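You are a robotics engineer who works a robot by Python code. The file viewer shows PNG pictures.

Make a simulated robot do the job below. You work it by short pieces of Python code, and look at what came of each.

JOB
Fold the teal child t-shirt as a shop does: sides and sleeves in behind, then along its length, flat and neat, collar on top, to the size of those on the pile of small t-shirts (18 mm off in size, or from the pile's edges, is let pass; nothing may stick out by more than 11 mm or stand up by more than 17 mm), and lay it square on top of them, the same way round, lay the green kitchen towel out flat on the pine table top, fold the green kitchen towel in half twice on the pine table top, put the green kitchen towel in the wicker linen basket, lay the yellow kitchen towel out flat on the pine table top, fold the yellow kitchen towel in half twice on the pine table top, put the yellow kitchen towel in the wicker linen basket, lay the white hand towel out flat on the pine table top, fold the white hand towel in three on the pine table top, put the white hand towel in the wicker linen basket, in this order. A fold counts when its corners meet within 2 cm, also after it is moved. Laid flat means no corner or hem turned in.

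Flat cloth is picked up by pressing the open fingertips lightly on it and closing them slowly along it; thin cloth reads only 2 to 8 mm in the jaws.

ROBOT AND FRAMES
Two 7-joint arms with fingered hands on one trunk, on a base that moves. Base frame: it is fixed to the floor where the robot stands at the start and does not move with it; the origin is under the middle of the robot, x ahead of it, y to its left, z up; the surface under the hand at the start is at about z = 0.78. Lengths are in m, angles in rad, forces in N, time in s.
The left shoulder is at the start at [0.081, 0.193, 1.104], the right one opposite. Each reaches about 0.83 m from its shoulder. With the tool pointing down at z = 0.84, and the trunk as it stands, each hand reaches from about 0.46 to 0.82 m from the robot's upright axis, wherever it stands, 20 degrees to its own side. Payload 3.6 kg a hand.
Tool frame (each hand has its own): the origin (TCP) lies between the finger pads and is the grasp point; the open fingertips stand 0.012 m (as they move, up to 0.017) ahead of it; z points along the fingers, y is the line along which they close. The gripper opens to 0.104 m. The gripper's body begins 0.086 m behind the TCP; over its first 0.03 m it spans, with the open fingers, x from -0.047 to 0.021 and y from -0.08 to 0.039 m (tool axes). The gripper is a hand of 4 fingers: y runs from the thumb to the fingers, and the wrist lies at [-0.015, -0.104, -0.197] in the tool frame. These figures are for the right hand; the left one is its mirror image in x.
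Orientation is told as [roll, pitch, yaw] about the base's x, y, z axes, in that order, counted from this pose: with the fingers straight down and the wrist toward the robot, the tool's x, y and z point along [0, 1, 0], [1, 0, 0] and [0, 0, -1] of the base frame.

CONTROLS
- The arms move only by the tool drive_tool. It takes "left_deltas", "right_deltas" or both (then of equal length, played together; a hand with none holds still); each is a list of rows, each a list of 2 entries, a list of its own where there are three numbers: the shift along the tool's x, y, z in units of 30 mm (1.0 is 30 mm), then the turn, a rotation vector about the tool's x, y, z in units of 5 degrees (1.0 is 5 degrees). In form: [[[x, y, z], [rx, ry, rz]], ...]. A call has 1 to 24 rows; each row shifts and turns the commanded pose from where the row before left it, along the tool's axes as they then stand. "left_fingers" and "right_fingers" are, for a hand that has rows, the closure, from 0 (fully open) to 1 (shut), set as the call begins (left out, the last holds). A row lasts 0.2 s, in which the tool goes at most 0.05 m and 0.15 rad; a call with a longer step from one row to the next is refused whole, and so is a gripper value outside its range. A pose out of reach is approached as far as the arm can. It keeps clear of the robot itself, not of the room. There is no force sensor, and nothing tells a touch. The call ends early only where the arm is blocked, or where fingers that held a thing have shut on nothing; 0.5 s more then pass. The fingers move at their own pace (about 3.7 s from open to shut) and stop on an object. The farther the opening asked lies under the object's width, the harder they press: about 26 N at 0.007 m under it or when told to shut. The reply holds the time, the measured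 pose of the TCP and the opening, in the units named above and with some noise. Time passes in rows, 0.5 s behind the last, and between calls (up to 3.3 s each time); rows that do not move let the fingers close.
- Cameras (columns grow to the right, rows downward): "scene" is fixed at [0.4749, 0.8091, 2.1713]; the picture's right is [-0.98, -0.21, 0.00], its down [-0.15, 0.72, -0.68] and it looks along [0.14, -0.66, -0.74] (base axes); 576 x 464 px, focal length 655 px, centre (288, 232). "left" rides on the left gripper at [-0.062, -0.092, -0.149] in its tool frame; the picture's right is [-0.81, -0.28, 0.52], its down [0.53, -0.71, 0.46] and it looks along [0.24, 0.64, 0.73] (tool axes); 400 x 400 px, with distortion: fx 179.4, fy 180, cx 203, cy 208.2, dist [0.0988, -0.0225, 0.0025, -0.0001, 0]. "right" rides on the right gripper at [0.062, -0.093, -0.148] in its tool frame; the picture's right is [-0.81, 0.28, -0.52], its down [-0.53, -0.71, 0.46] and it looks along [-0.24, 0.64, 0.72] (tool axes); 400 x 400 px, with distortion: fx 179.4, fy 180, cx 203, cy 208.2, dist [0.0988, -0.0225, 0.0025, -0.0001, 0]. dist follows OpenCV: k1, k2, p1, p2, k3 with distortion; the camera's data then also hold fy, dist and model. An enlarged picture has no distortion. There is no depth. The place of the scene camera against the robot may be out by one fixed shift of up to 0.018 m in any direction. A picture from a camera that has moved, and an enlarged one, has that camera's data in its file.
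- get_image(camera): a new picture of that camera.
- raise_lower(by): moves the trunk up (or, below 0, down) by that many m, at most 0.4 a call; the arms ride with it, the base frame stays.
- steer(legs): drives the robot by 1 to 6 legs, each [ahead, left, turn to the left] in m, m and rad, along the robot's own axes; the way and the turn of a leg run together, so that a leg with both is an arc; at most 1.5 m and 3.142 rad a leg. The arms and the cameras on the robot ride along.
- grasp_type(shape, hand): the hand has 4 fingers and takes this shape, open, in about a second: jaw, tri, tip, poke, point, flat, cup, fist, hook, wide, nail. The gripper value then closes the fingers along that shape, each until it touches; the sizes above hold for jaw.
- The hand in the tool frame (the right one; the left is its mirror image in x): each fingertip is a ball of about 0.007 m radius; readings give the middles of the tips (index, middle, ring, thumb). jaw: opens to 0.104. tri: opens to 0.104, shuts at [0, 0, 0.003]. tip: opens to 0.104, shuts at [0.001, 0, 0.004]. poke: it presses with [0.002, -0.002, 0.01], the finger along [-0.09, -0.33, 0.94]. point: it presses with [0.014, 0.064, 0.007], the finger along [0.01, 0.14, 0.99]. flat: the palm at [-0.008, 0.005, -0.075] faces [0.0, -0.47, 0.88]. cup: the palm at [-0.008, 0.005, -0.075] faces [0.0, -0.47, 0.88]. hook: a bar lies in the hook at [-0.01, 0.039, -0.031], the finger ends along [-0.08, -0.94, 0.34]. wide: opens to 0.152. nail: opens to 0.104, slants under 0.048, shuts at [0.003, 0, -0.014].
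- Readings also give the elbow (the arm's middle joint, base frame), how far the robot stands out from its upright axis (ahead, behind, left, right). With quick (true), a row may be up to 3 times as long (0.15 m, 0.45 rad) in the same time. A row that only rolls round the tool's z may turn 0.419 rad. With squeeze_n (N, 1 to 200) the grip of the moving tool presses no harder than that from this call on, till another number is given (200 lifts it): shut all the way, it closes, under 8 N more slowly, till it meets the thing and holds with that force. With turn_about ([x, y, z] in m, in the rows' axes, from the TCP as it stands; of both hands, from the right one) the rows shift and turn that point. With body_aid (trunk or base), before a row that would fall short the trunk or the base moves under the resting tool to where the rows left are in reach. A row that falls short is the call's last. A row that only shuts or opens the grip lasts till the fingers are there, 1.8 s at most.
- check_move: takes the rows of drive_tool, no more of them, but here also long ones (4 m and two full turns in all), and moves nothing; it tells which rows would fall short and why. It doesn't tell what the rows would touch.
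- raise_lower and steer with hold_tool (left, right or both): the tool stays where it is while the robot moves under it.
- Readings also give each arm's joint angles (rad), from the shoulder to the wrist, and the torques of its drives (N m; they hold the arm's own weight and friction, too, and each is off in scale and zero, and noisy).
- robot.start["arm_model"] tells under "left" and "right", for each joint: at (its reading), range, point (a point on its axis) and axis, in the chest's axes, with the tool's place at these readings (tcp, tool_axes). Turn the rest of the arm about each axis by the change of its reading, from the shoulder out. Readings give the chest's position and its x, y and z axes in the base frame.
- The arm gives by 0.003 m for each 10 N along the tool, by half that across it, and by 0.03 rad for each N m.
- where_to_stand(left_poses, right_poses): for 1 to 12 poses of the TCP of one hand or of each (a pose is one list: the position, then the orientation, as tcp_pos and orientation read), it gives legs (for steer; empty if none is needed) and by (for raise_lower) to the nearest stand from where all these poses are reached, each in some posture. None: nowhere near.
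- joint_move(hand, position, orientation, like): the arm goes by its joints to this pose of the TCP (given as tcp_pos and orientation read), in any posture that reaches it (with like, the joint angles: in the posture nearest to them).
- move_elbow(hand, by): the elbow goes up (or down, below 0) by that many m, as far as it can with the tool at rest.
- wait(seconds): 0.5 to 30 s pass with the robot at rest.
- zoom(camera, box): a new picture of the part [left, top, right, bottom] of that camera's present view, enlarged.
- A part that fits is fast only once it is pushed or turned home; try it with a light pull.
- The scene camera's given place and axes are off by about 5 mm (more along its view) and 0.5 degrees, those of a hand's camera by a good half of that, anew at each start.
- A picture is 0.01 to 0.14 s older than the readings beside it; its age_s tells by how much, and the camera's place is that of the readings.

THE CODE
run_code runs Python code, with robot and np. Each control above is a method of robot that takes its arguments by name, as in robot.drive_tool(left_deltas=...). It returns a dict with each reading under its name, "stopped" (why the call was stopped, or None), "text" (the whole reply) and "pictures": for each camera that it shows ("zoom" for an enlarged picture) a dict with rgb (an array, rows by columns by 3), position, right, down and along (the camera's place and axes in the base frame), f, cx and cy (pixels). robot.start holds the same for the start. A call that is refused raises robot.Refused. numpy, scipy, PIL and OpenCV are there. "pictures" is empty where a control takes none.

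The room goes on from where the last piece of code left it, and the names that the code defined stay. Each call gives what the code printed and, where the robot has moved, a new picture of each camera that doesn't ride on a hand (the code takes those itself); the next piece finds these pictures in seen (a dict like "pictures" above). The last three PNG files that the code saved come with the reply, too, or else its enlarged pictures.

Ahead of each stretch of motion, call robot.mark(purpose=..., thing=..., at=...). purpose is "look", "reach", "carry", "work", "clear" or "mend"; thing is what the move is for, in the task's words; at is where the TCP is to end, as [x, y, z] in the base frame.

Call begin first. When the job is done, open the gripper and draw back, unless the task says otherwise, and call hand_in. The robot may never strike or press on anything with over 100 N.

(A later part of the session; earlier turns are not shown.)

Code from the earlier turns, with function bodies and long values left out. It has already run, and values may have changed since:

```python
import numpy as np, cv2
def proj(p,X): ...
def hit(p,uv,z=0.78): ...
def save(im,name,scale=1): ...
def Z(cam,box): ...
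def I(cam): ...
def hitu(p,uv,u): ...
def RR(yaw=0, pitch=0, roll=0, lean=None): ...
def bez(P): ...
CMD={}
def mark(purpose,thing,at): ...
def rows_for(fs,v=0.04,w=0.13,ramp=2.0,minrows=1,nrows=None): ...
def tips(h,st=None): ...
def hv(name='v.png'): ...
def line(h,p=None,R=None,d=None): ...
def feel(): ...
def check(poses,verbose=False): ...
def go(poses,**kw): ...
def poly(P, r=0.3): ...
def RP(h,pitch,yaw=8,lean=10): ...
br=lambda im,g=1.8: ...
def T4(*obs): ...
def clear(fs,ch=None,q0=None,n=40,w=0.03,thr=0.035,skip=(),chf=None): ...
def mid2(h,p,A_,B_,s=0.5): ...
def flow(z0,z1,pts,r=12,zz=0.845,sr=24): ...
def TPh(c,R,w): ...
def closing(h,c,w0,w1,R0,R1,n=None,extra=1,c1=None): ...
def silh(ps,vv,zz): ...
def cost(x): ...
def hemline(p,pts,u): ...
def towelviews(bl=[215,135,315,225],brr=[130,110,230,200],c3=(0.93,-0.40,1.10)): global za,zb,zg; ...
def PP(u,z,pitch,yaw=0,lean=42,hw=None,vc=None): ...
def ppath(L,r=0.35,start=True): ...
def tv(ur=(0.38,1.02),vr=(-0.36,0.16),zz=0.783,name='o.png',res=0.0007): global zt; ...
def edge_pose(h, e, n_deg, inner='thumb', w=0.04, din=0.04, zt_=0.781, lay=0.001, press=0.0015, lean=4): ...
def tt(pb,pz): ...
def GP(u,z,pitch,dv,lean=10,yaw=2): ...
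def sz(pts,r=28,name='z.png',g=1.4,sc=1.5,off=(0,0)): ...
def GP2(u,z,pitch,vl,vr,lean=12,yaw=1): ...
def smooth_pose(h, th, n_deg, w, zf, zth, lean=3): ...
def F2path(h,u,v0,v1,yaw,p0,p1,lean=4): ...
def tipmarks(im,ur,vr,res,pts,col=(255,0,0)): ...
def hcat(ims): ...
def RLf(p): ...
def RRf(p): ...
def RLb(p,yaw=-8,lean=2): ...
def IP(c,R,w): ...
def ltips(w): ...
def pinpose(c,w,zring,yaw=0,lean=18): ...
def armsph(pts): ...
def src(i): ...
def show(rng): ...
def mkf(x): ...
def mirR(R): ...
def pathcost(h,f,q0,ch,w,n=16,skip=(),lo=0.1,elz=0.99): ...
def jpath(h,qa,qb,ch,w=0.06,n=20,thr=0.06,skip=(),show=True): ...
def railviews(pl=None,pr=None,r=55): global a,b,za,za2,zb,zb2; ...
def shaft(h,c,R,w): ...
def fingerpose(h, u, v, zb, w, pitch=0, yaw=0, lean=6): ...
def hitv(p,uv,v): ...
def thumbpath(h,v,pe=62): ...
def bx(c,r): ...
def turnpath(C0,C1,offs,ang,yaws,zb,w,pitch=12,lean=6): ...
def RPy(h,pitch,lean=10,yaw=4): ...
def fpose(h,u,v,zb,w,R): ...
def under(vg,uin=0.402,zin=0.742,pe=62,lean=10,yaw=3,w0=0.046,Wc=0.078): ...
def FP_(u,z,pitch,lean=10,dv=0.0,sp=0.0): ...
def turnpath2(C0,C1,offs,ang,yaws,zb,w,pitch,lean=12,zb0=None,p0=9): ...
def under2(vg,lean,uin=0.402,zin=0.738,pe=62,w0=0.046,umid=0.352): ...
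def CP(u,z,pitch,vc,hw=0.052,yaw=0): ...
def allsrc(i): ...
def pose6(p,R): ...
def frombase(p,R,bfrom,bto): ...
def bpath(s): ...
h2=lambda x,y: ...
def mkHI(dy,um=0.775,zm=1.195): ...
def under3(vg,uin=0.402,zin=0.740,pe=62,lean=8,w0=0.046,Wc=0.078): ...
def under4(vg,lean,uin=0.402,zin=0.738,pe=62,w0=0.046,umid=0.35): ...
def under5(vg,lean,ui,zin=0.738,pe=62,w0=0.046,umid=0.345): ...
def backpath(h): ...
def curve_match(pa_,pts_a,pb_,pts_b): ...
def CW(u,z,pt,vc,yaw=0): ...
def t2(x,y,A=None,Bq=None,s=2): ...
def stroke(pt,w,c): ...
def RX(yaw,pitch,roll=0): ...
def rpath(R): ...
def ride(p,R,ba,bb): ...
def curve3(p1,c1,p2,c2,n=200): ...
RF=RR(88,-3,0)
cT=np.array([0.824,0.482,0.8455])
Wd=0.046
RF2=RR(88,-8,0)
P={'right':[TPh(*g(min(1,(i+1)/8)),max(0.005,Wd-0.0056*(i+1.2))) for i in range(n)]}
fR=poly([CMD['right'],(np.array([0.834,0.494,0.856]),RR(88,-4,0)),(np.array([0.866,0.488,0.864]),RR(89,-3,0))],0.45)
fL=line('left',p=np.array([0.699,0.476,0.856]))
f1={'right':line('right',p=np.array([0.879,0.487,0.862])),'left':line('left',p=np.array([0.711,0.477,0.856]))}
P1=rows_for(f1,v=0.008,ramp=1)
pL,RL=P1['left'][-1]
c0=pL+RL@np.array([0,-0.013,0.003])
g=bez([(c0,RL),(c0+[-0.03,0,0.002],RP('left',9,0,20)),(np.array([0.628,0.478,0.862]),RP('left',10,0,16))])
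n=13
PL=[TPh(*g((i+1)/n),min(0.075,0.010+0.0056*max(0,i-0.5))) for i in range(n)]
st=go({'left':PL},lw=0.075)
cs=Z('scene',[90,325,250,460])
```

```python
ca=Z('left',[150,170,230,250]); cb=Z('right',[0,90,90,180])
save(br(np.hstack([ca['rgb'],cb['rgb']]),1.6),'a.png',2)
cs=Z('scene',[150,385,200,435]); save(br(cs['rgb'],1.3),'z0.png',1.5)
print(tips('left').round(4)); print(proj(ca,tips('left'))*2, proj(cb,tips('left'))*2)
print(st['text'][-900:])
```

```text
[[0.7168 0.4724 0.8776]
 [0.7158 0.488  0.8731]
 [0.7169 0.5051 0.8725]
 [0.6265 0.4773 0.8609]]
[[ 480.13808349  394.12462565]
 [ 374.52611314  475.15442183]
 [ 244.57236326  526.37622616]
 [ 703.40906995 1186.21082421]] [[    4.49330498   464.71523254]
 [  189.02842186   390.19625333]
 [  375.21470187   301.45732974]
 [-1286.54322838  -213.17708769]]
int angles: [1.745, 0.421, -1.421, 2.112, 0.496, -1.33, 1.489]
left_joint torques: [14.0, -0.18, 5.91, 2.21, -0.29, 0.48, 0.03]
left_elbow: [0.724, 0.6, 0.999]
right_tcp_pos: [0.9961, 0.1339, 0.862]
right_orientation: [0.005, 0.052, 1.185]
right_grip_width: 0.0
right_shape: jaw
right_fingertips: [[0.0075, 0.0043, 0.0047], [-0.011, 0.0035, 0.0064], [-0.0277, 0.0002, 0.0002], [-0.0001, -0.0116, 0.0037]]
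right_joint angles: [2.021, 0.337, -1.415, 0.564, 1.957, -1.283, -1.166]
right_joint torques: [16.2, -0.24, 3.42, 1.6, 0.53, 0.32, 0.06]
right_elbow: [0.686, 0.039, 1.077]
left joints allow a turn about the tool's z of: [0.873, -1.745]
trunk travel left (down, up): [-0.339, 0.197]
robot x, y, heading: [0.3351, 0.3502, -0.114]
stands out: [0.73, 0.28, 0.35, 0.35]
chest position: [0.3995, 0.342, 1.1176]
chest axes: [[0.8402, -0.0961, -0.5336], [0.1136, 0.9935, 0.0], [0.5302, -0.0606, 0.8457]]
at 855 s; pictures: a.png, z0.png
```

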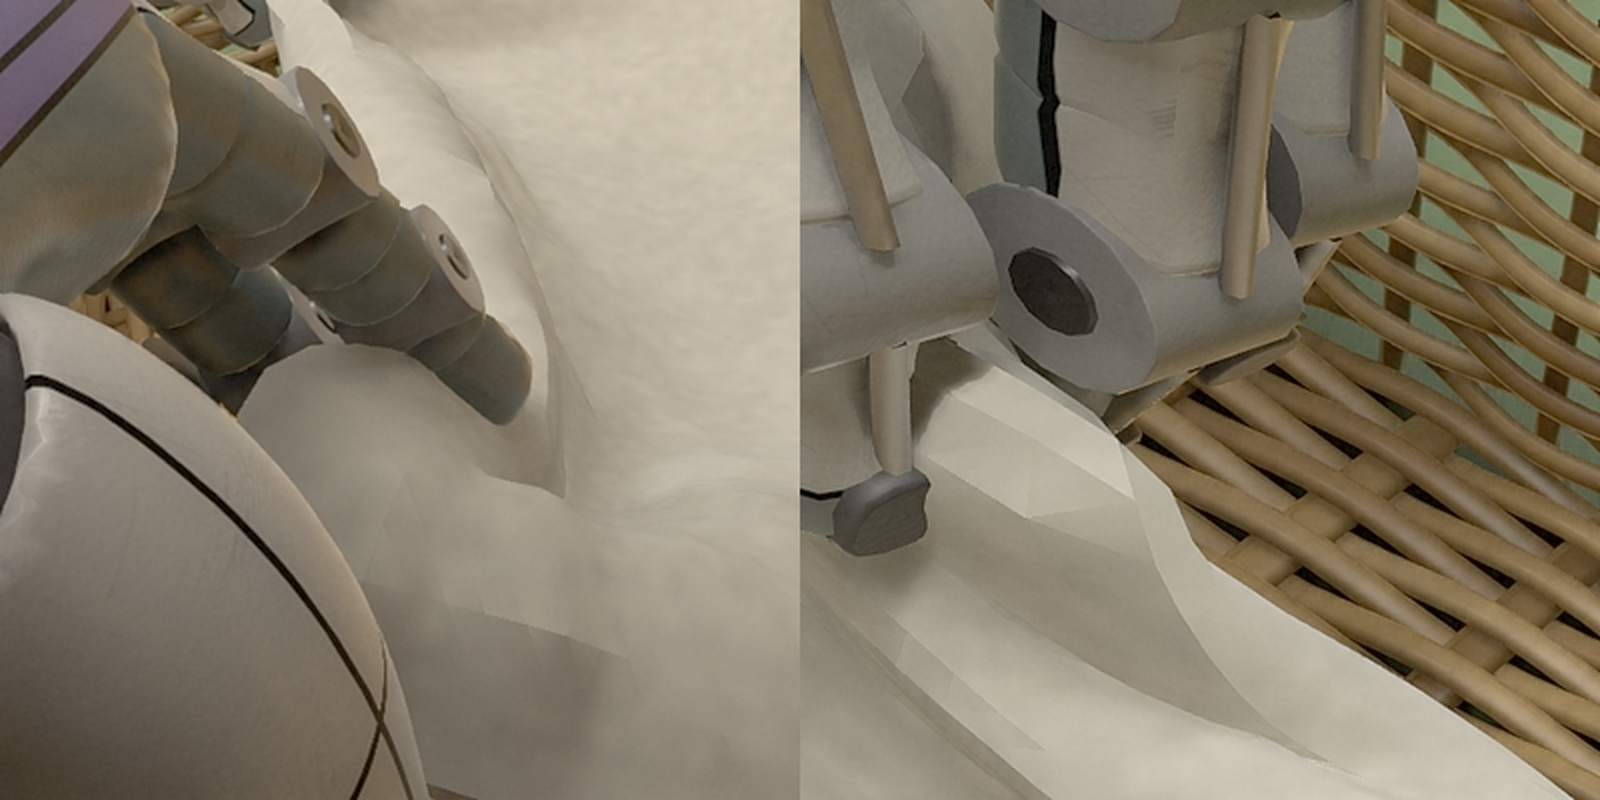

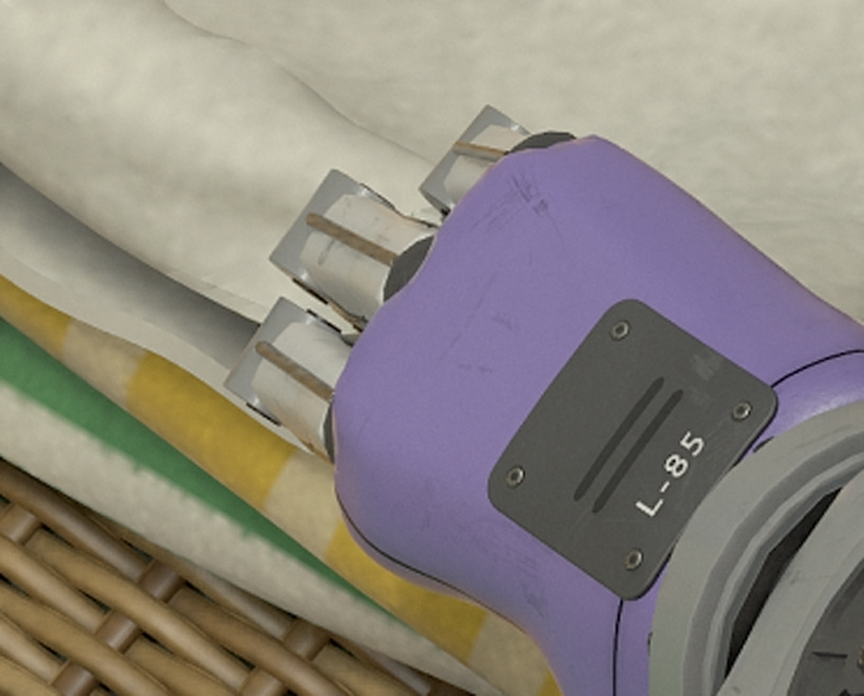

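```python
ca=Z('left',[190,215,340,315]); cb=Z('right',[120,290,230,400])
save(br(np.hstack([ca['rgb'],cb['rgb']]),1.8),'a.png',2)
cs=Z('scene',[195,375,250,430]); cs2=Z('scene',[125,330,180,385]); save(br(np.hstack([cs['rgb'],cs2['rgb']]),1.2),'z0.png',1.5)
```

```text
at 855 s; pictures: a.png, z0.png
```

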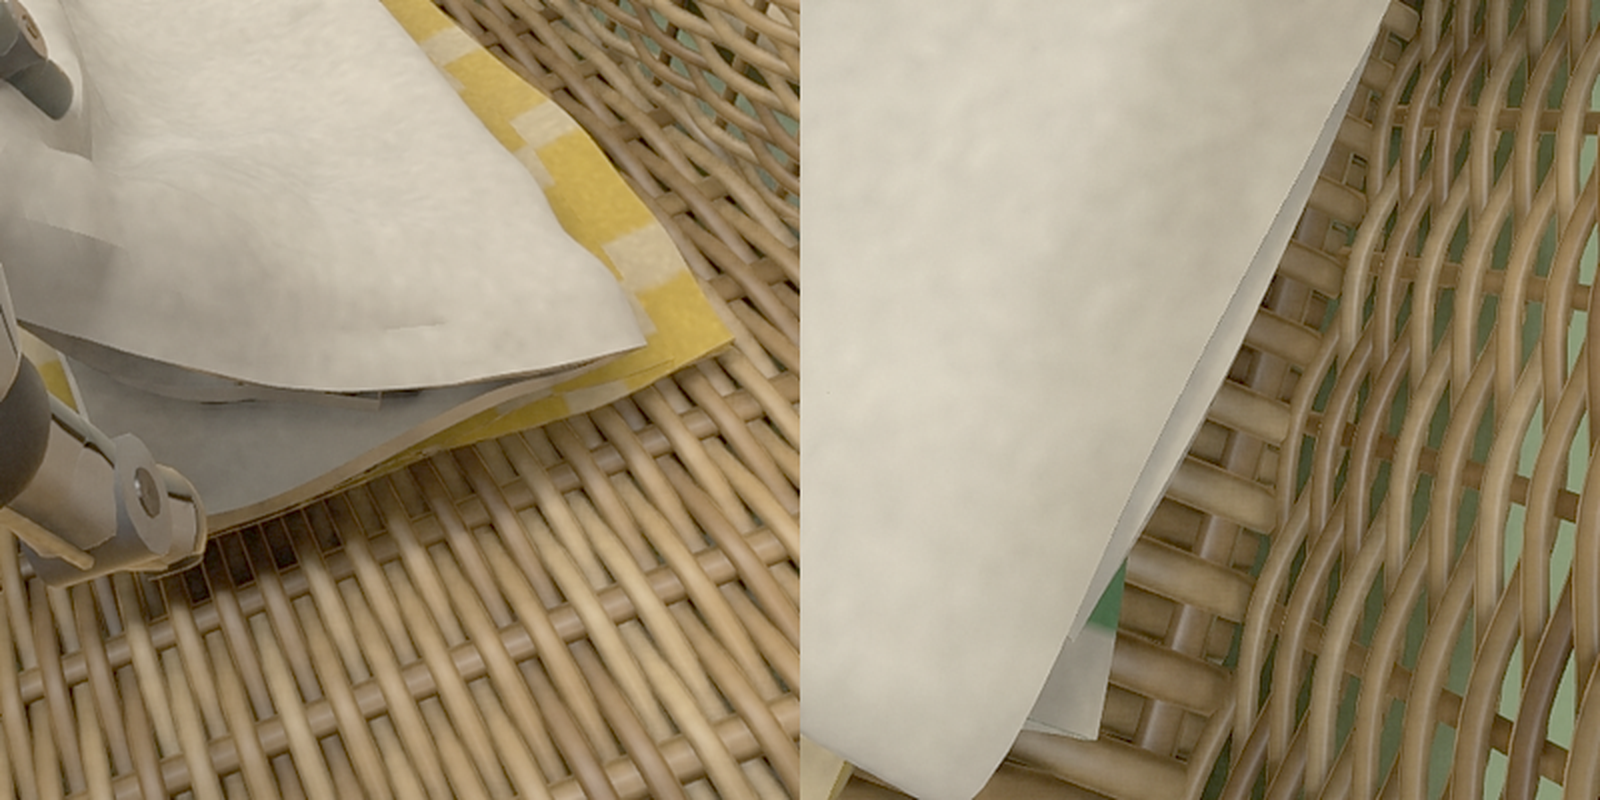

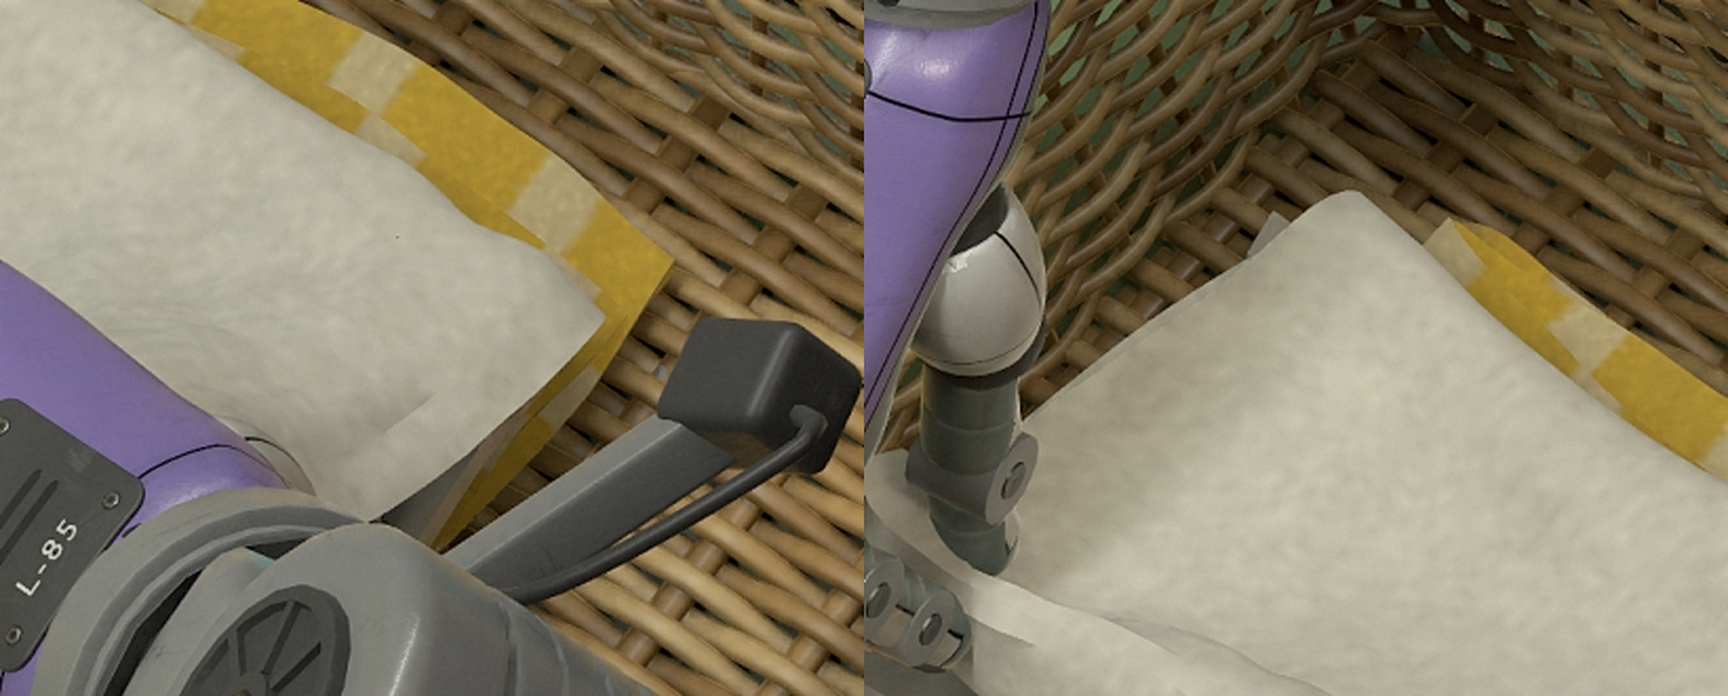

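```python
L0=CMD['left']; R0=CMD['right']
def NP(v,z,vl=None,zl=None,ul=0.0,ur=0.0):
    # v,z: of the held fold line (right pinch); left wedge likewise
    vl=v if vl is None else vl; zl=z if zl is None else zl
    return {'right':(np.array([0.879+ur,v,z]),R0[1]),'left':(np.array([0.672+ul,vl-0.001,zl-0.003]),L0[1])}
f=ppath([NP(0.462,0.897,0.46,0.91),NP(0.41,0.928,0.41,0.94)],0.45)
clear(f,w=0.03,thr=0.035)
f3=ppath([NP(0.41,0.928,0.41,0.94),NP(0.36,0.935,0.355,0.95)],0.45)
clear(f3,w=0.03,thr=0.035)
mark('mend','white hand towel',(0.78,0.39,0.94))
st=go(rows_for(f,v=0.011,w=0.1)); feel()
cs=Z('scene',[90,290,280,460]); save(br(cs['rgb'],1.2),'z0.png',1.6); a,b=hv()
```

```text
left err 0.0 margin 0.4 (0.08, 4) q [ 1.87  0.17 -1.36  2.03  0.6  -1.51  1.53] el [0.5  0.76 1.03] | 
right err 0.0 margin 0.29 (0.0, 4) q [ 2.11  0.55 -1.4   0.74  1.97 -1.4  -1.13] el [0.62 0.22 1.11] | bskF 0.019@0.00#5
  arms apart 0.069@1.00 #12 #17
left err 0.0 margin 0.39 (1.0, 2) q [ 1.9  -0.01 -1.37  1.9   0.59 -1.55  1.56] el [0.52 0.7  1.04] | 
right err 0.0 margin 0.29 (0.0, 4) q [ 2.12  0.64 -1.39  0.75  1.99 -1.46 -1.2 ] el [0.61 0.19 1.11] | bskF 0.019@0.00#5
  arms apart 0.033@1.00 #12 #17
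l [0.6727 0.4095 0.9366] d [ 0.7  0.5 -0.4] ang 0.4 w 0.0764 q [ 1.87  0.17 -1.35  2.02  0.6  -1.52  1.53] el [0.5  0.76 1.03]
r [0.8793 0.41   0.9275] d [ 0.3  0.  -0.5] ang 0.4 w 0.0 q [ 2.12  0.54 -1.42  0.72  1.99 -1.41 -1.15] el [0.62 0.22 1.11]
base [0.185 0.448] 14.8 chest [0.248 0.464 1.117] t 857.7
l tips [[-5.9, 44.9, 4.3], [10.3, 43.2, 4.1], [27.0, 44.3, 0.1], [-0.4, -46.9, 3.8]] tq [14.61, -1.86, 6.4, 1.7, -0.46, 0.3, 0.11] tipz [0.9348 0.9303 0.9297 0.9181]
r tips [[7.5, 4.3, 4.7], [-11.0, 3.5, 6.4], [-27.7, 0.2, 0.2], [-0.1, -11.6, 3.7]] tq [15.96, -0.05, 3.77, 1.36, 0.54, 0.15, 0.05] tipz [0.9156 0.9139 0.9202 0.9174]
at 858 s; pictures: scene, z0.png, v.png
```

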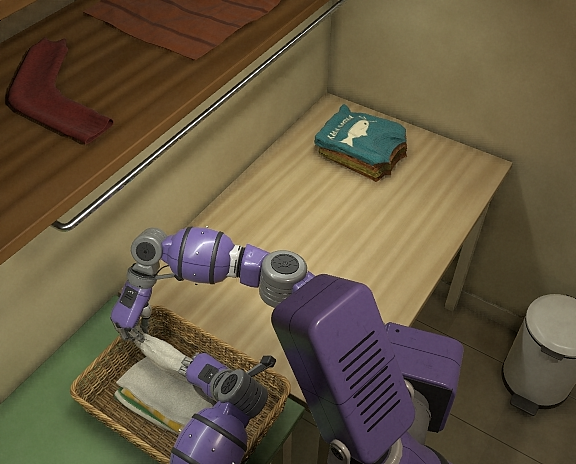

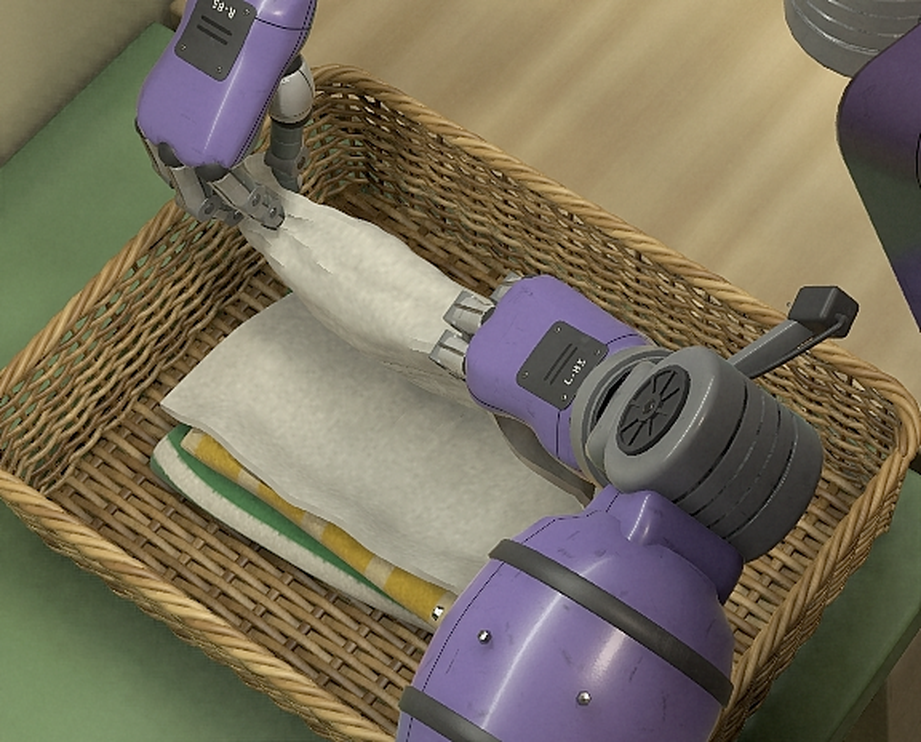

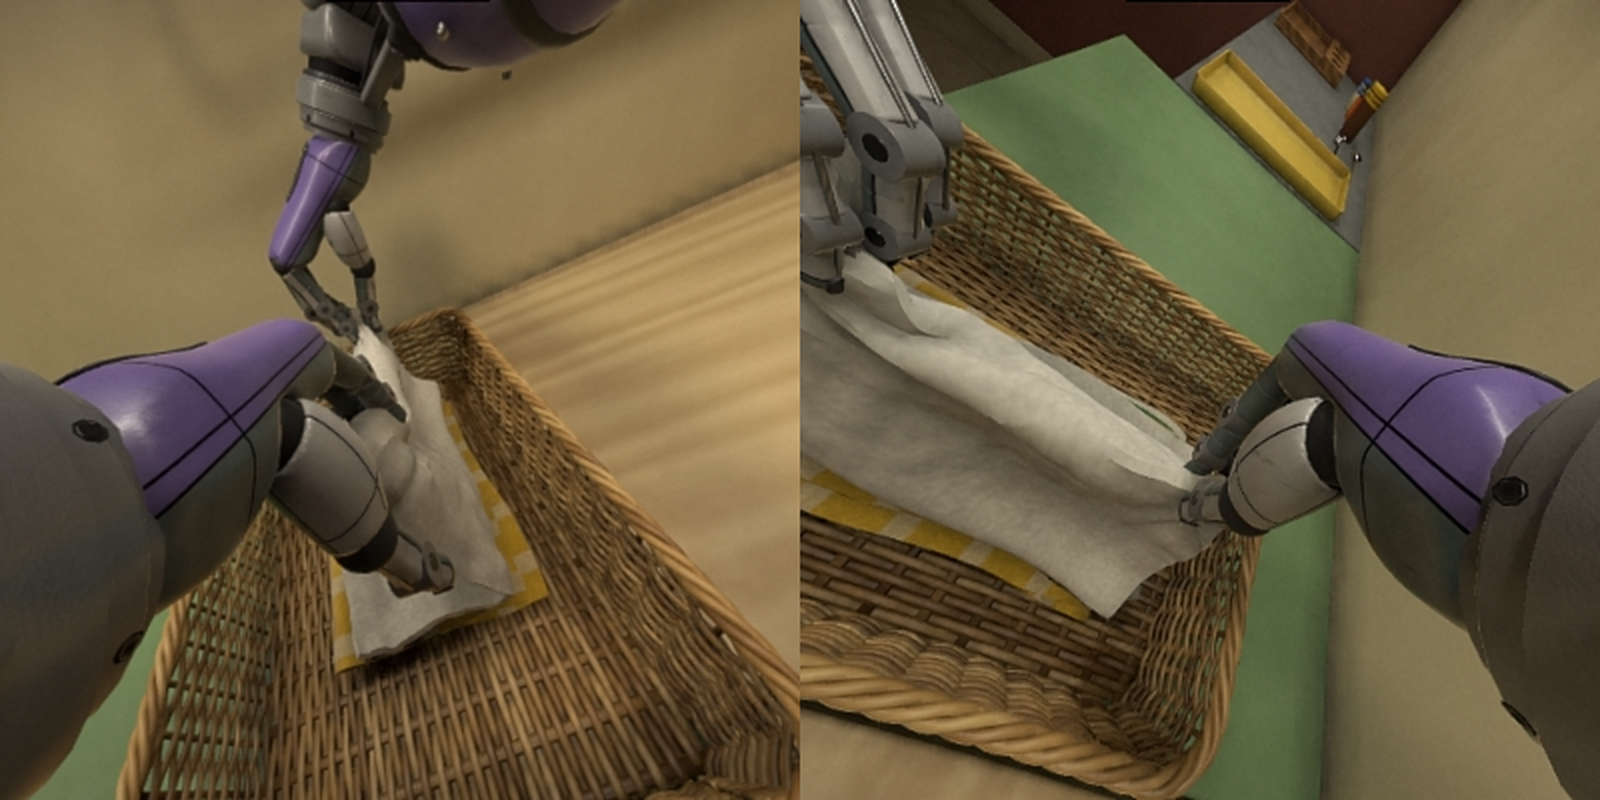

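```python
ca=Z('left',[160,220,290,340]); cb=Z('right',[110,220,240,330])
save(br(np.hstack([ca['rgb'],cb['rgb']]),1.6),'a.png',2)
cs=Z('scene',[130,325,225,415]); save(br(cs['rgb'],1.2),'z0.png',1.9)
```

```text
at 858 s; pictures: a.png, z0.png
```

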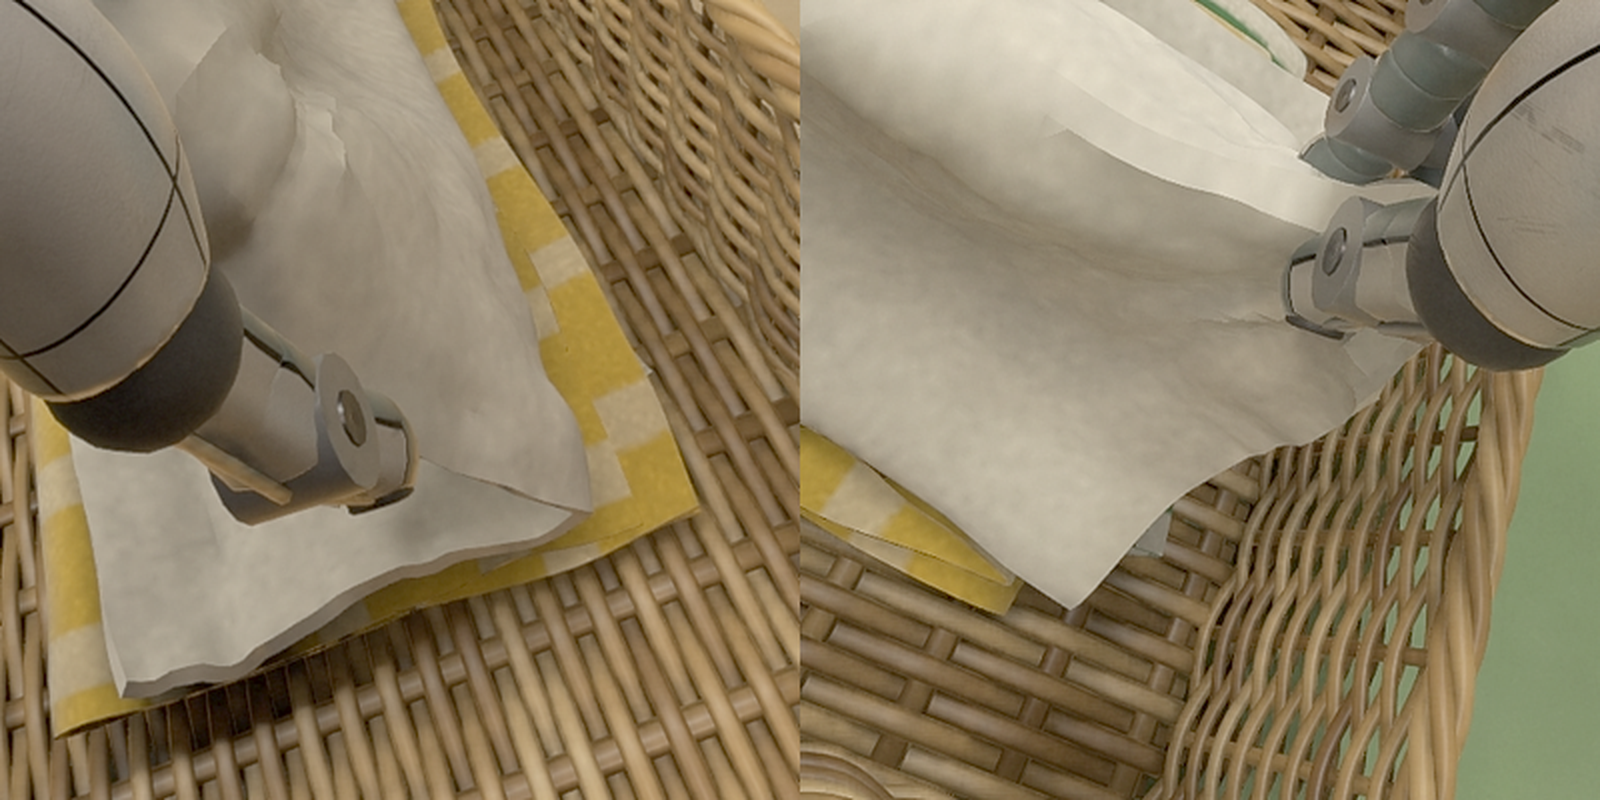

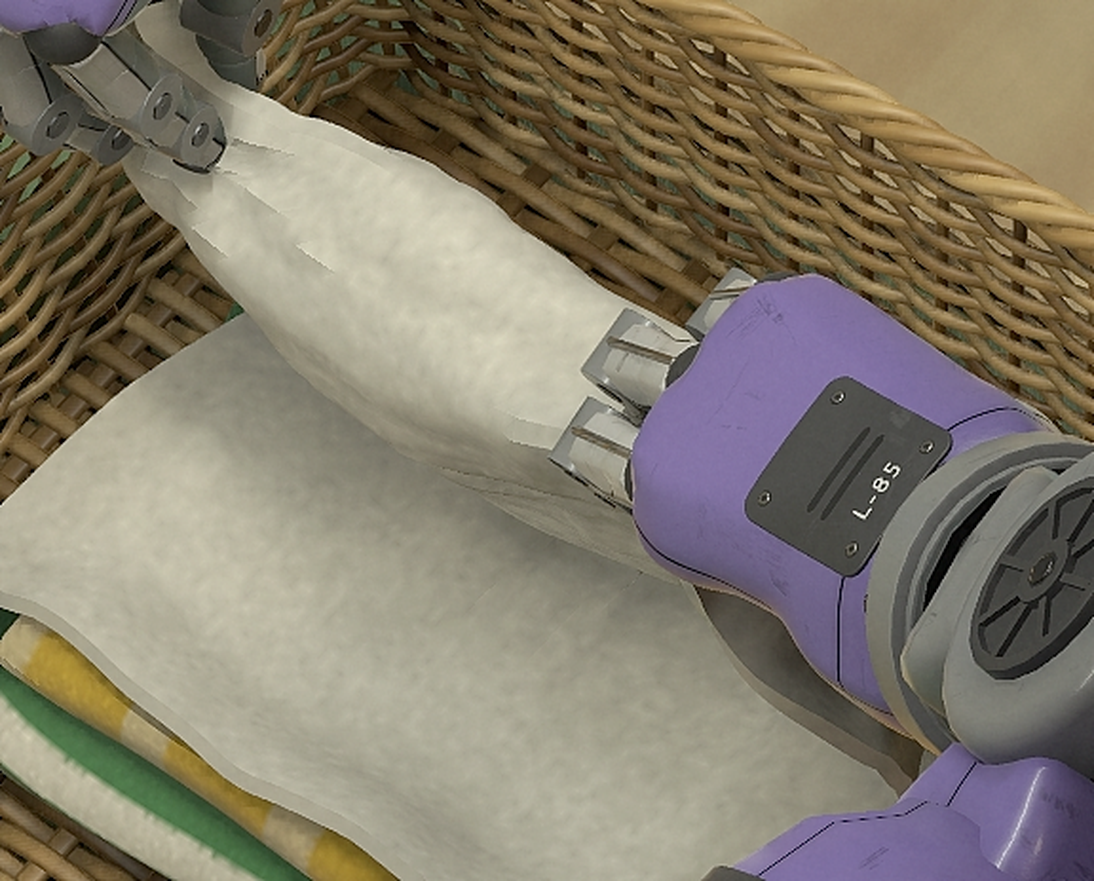

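```python
pts=np.array([(240,315),(420,460),(560,530),(690,590),(740,680),(870,765),(905,800)])/1.9
for z in (0.822,0.84,0.86): print(z,hit(cs,pts,z)[:,:2].round(3).tolist())
print('near fold corner',hit(ca,(592/2,512/2),0.82).round(3),'edge',hit(ca,(420/2,456/2),0.83).round(3),hitu(ca,np.array([(420/2,456/2)]),0.66).round(3))
print('far fold corner',hit(cb,((1071-800)/2,610/2),0.828).round(3))
print(proj(cs,np.array([[u,0.38,0.822] for u in (0.65,0.7,0.75,0.8,0.85,0.9)]))*1.9)
```

```text
0.822 [[0.892, 0.408], [0.83, 0.415], [0.79, 0.411], [0.754, 0.407], [0.73, 0.419], [0.691, 0.419], [0.679, 0.422]]
0.84 [[0.882, 0.415], [0.821, 0.421], [0.781, 0.418], [0.746, 0.414], [0.722, 0.425], [0.684, 0.426], [0.672, 0.429]]
0.86 [[0.871, 0.422], [0.811, 0.429], [0.772, 0.426], [0.737, 0.421], [0.713, 0.433], [0.676, 0.434], [0.664, 0.436]]
near fold corner [[0.652 0.378 0.82 ]] edge [[0.672 0.408 0.83 ]] [[0.66  0.406 0.855]]
far fold corner [[0.885 0.355 0.828]]
[[1115.86036106  724.32125308]
 [ 942.99312193  618.0813111 ]
 [ 774.34266257  514.43289797]
 [ 609.75655118  413.28233287]
 [ 449.08961548  314.5403965 ]
 [ 292.20351563  218.1220686 ]]
at 858 s; pictures: none, as the robot has not moved
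```

```python
wl=np.array([0.0022,0.044,0.002])   # wedge in the left tool frame
def NQ(v,z,vl,zl,lean=16,pt=10,ul=0.7165,ur=0.879,rp=-3):
    R=RP('left',pt,0,lean)
    return {'right':(np.array([ur,v,z]),RR(89,rp,0)),'left':(np.array([ul,vl,zl])-R@wl,R)}
print((CMD['left'][0]+CMD['left'][1]@wl).round(4))
f=ppath([NQ(0.385,0.94,0.385,0.962,20),NQ(0.345,0.933,0.342,0.955,25)],0.45)
clear(f,w=0.03,thr=0.035)
P=rows_for(f,v=0.011,w=0.1); print(len(P['left']),check(P))
```

```text
[0.7158 0.4106 0.9422]
left err 0.0 margin 0.44 (1.0, 2) q [ 1.83  0.03 -1.33  1.93  0.55 -1.43  1.6 ] el [0.51 0.71 1.02] | 
right err 0.0 margin 0.44 (1.0, 4) q [ 2.13  0.66 -1.41  0.74  2.01 -1.47 -1.23] el [0.61 0.19 1.11] | 
  arms apart 0.049@1.00 #12 #17
9 True
at 858 s; pictures: scene
```

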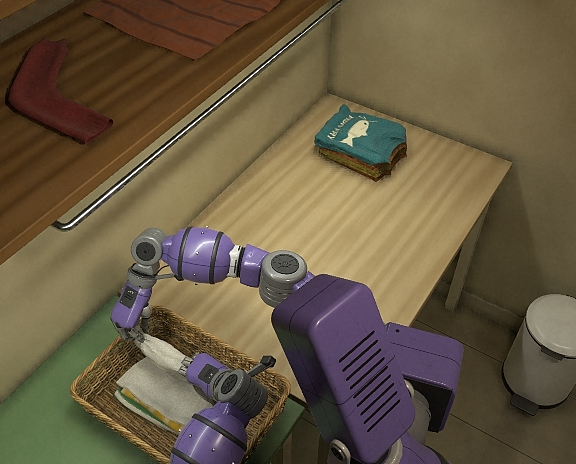

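```python
f=ppath([NQ(0.385,0.938,0.385,0.960,20),NQ(0.35,0.929,0.348,0.950,25)],0.45)
st=go(rows_for(f,v=0.01,w=0.1)); feel()
cs=Z('scene',[110,295,260,435]); save(br(cs['rgb'],1.2),'z0.png',1.9); a,b=hv()
```

```text
l [0.6734 0.347  0.9449] d [ 0.7  0.2 -0.2] ang 0.3 w 0.0764 q [ 1.82  0.05 -1.34  1.94  0.54 -1.42  1.6 ] el [0.51 0.72 1.02]
r [0.8794 0.3507 0.9294] d [0.4 0.7 0.4] ang 0.4 w 0.0 q [ 2.11  0.64 -1.38  0.72  1.99 -1.47 -1.23] el [0.61 0.19 1.11]
base [0.185 0.448] 14.8 chest [0.248 0.464 1.117] t 860.3
l tips [[-5.7, 44.2, 3.5], [10.3, 43.2, 4.1], [27.0, 44.3, 0.1], [-0.4, -46.9, 3.8]] tq [14.46, -2.72, 6.46, 1.86, -0.35, 0.58, 0.0] tipz [0.9448 0.9375 0.9343 0.9265]
r tips [[7.5, 4.3, 4.7], [-11.0, 3.5, 6.4], [-27.7, 0.2, 0.2], [-0.1, -11.6, 3.7]] tq [15.43, 0.01, 3.87, 1.8, 0.57, 0.21, 0.1] tipz [0.9175 0.9158 0.9221 0.9193]
at 861 s; pictures: scene, z0.png, v.png
```

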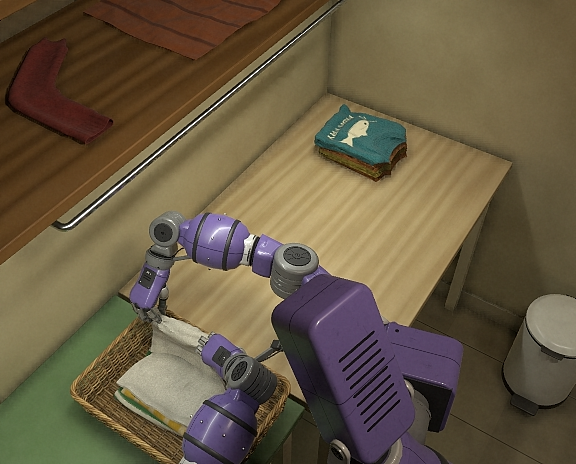

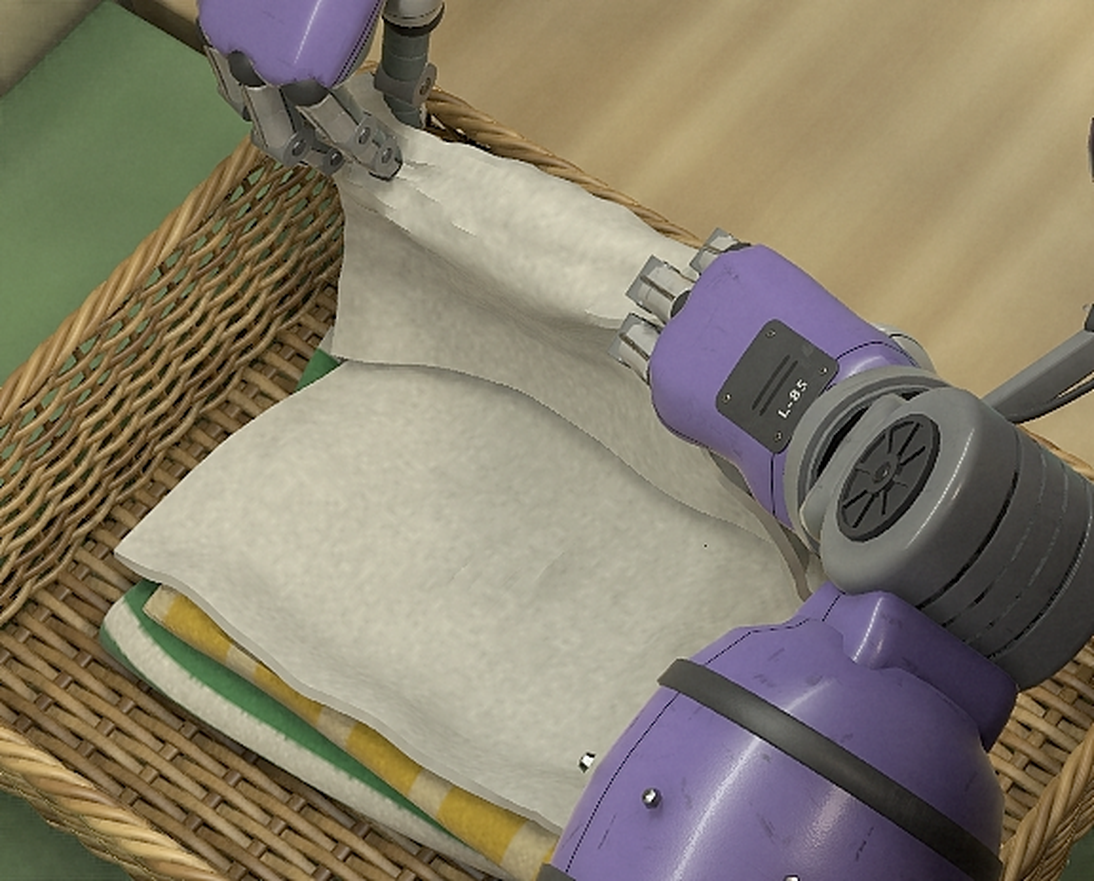

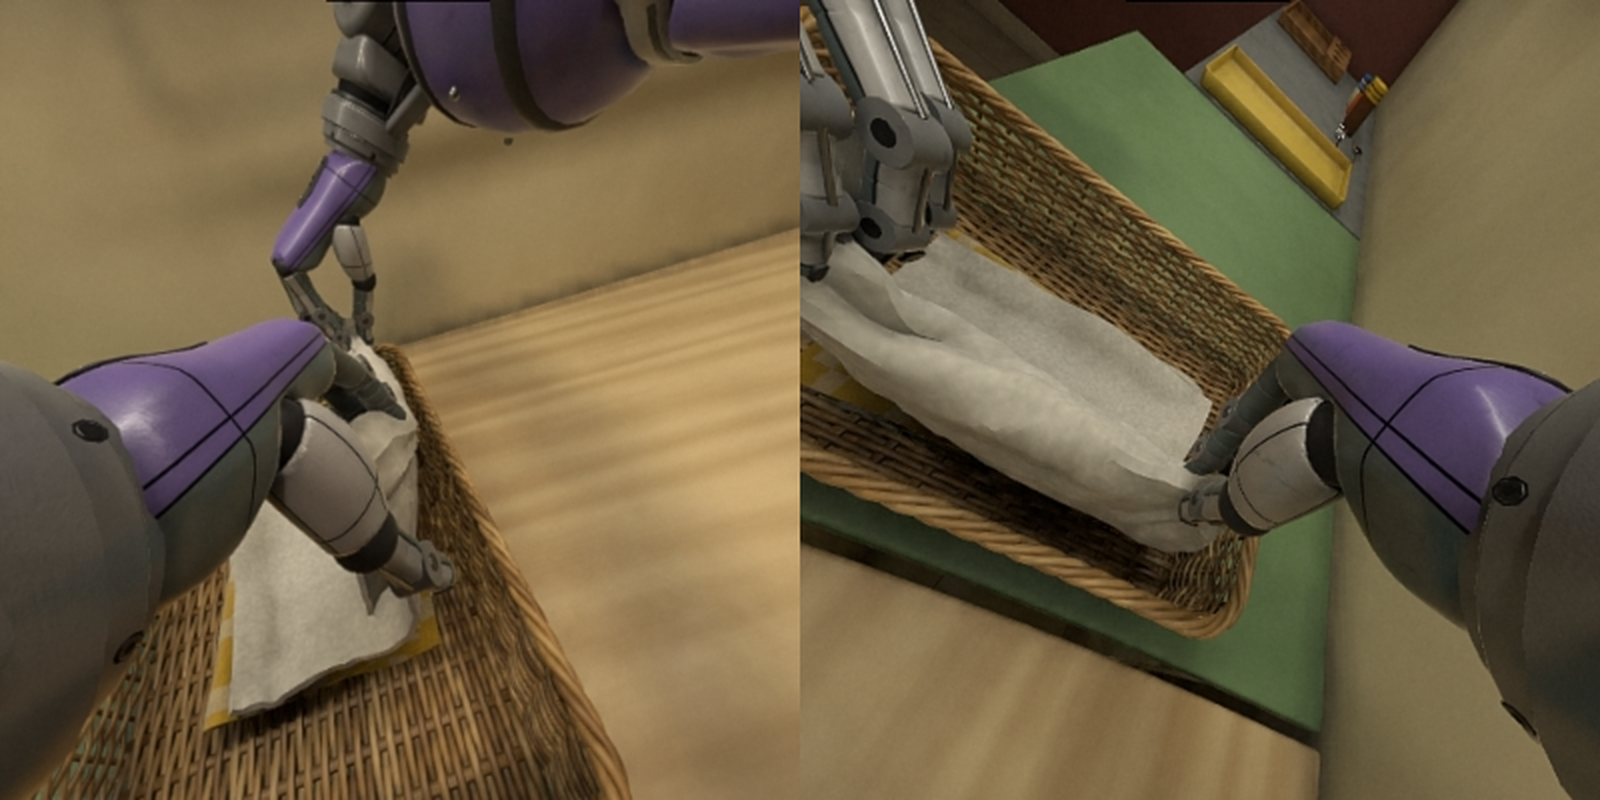

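```python
ca=Z('left',[150,265,240,355]); c2=Z('scene',[195,365,235,405]); c3=Z('scene',[135,330,175,370])
save(br(ca['rgb'],1.4),'a.png',2); save(br(np.hstack([c3['rgb'],c2['rgb']]),1.3),'z0.png',1.5)
pts=np.array([(330,355),(430,368),(520,390),(600,440),(680,500),(750,535),(805,595)])/1.9
for z in (0.825,0.84): print(z,hit(cs,pts,z)[:,:2].round(3).tolist())
print('near corner',T4((a,(186,307.5)),(cs,(805/1.9,597/1.9))))
```

```text
0.825 [[0.893, 0.391], [0.857, 0.375], [0.823, 0.364], [0.784, 0.364], [0.743, 0.368], [0.713, 0.365], [0.681, 0.374]]
0.84 [[0.884, 0.397], [0.849, 0.381], [0.815, 0.37], [0.777, 0.37], [0.737, 0.374], [0.707, 0.372], [0.675, 0.38]]
near corner (array([0.6649, 0.388 , 0.8548]), [[-0.5, -3.7], [4.1, 4.3]])
at 861 s; pictures: a.png, z0.png
```

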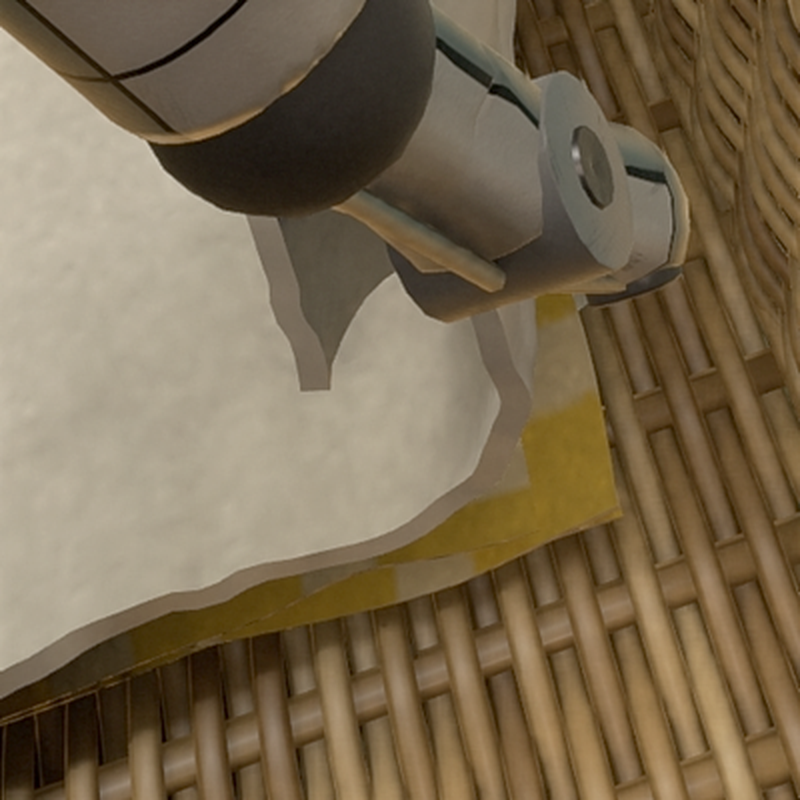

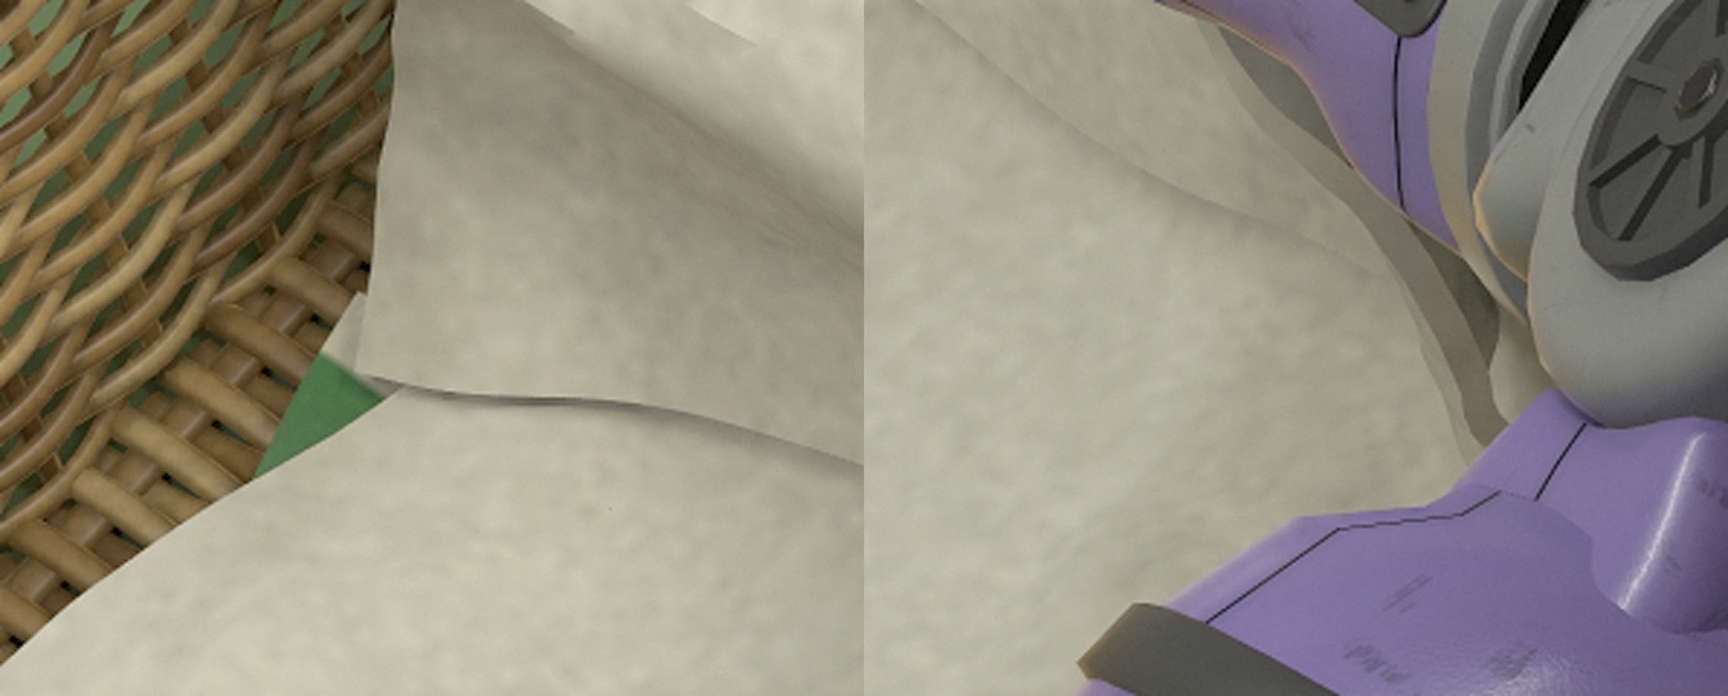

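```python
f=ppath([NQ(0.338,0.944,0.336,0.955,27,8,rp=-8),NQ(0.333,0.926,0.331,0.936,27,6,rp=-10)],0.4)
clear(f,w=0.076,thr=0.035)
P=rows_for(f,v=0.008,w=0.08); print(len(P['left']),check(P))
```

```text
left err 0.0 margin 0.42 (1.0, 2) q [ 1.8   0.01 -1.33  1.87  0.58 -1.39  1.6 ] el [0.51 0.71 1.01] | 
right err 0.0 margin 0.43 (0.52, 4) q [ 2.14  0.64 -1.44  0.74  1.91 -1.49 -1.2 ] el [0.61 0.19 1.11] | 
  arms apart 0.045@1.00 #12 #17
7 True
at 861 s; pictures: scene
```

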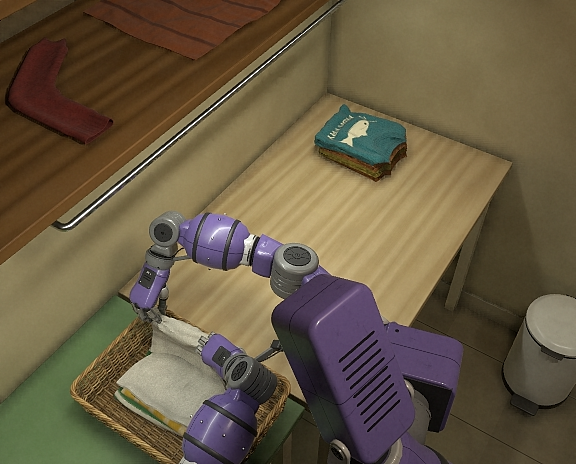

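```python
st=go(P); feel()
cs=Z('scene',[110,295,260,435]); save(br(cs['rgb'],1.2),'z0.png',1.9); a,b=I('left'),I('right')
ca=Z('left',[110,260,240,380]); save(br(ca['rgb'],1.3),'a.png',2)
```

```text
l [0.6726 0.3305 0.9344] d [0.1 0.5 0.2] ang 0.4 w 0.0753 q [ 1.79  0.01 -1.33  1.88  0.57 -1.4   1.6 ] el [0.51 0.71 1.01]
r [0.8797 0.3339 0.9254] d [ 0.7  0.9 -0.6] ang 0.3 w 0.0 q [ 2.14  0.64 -1.42  0.73  1.91 -1.5  -1.2 ] el [0.61 0.19 1.11]
base [0.185 0.448] 14.8 chest [0.248 0.464 1.117] t 862.4
l tips [[-5.7, 44.2, 3.5], [11.1, 43.1, 2.6], [27.0, 44.3, 0.1], [-0.4, -46.9, 3.8]] tq [13.92, -3.14, 6.03, 2.27, -0.37, 0.59, 0.03] tipz [0.9317 0.9248 0.9199 0.9191]
r tips [[6.5, 3.8, 3.5], [-11.0, 3.5, 6.4], [-27.7, 0.2, 0.2], [-0.1, -11.6, 3.7]] tq [15.23, 0.3, 3.84, 1.71, 0.46, 0.22, 0.06] tipz [0.9143 0.9115 0.9182 0.9167]
at 862 s; pictures: scene, z0.png, a.png
```

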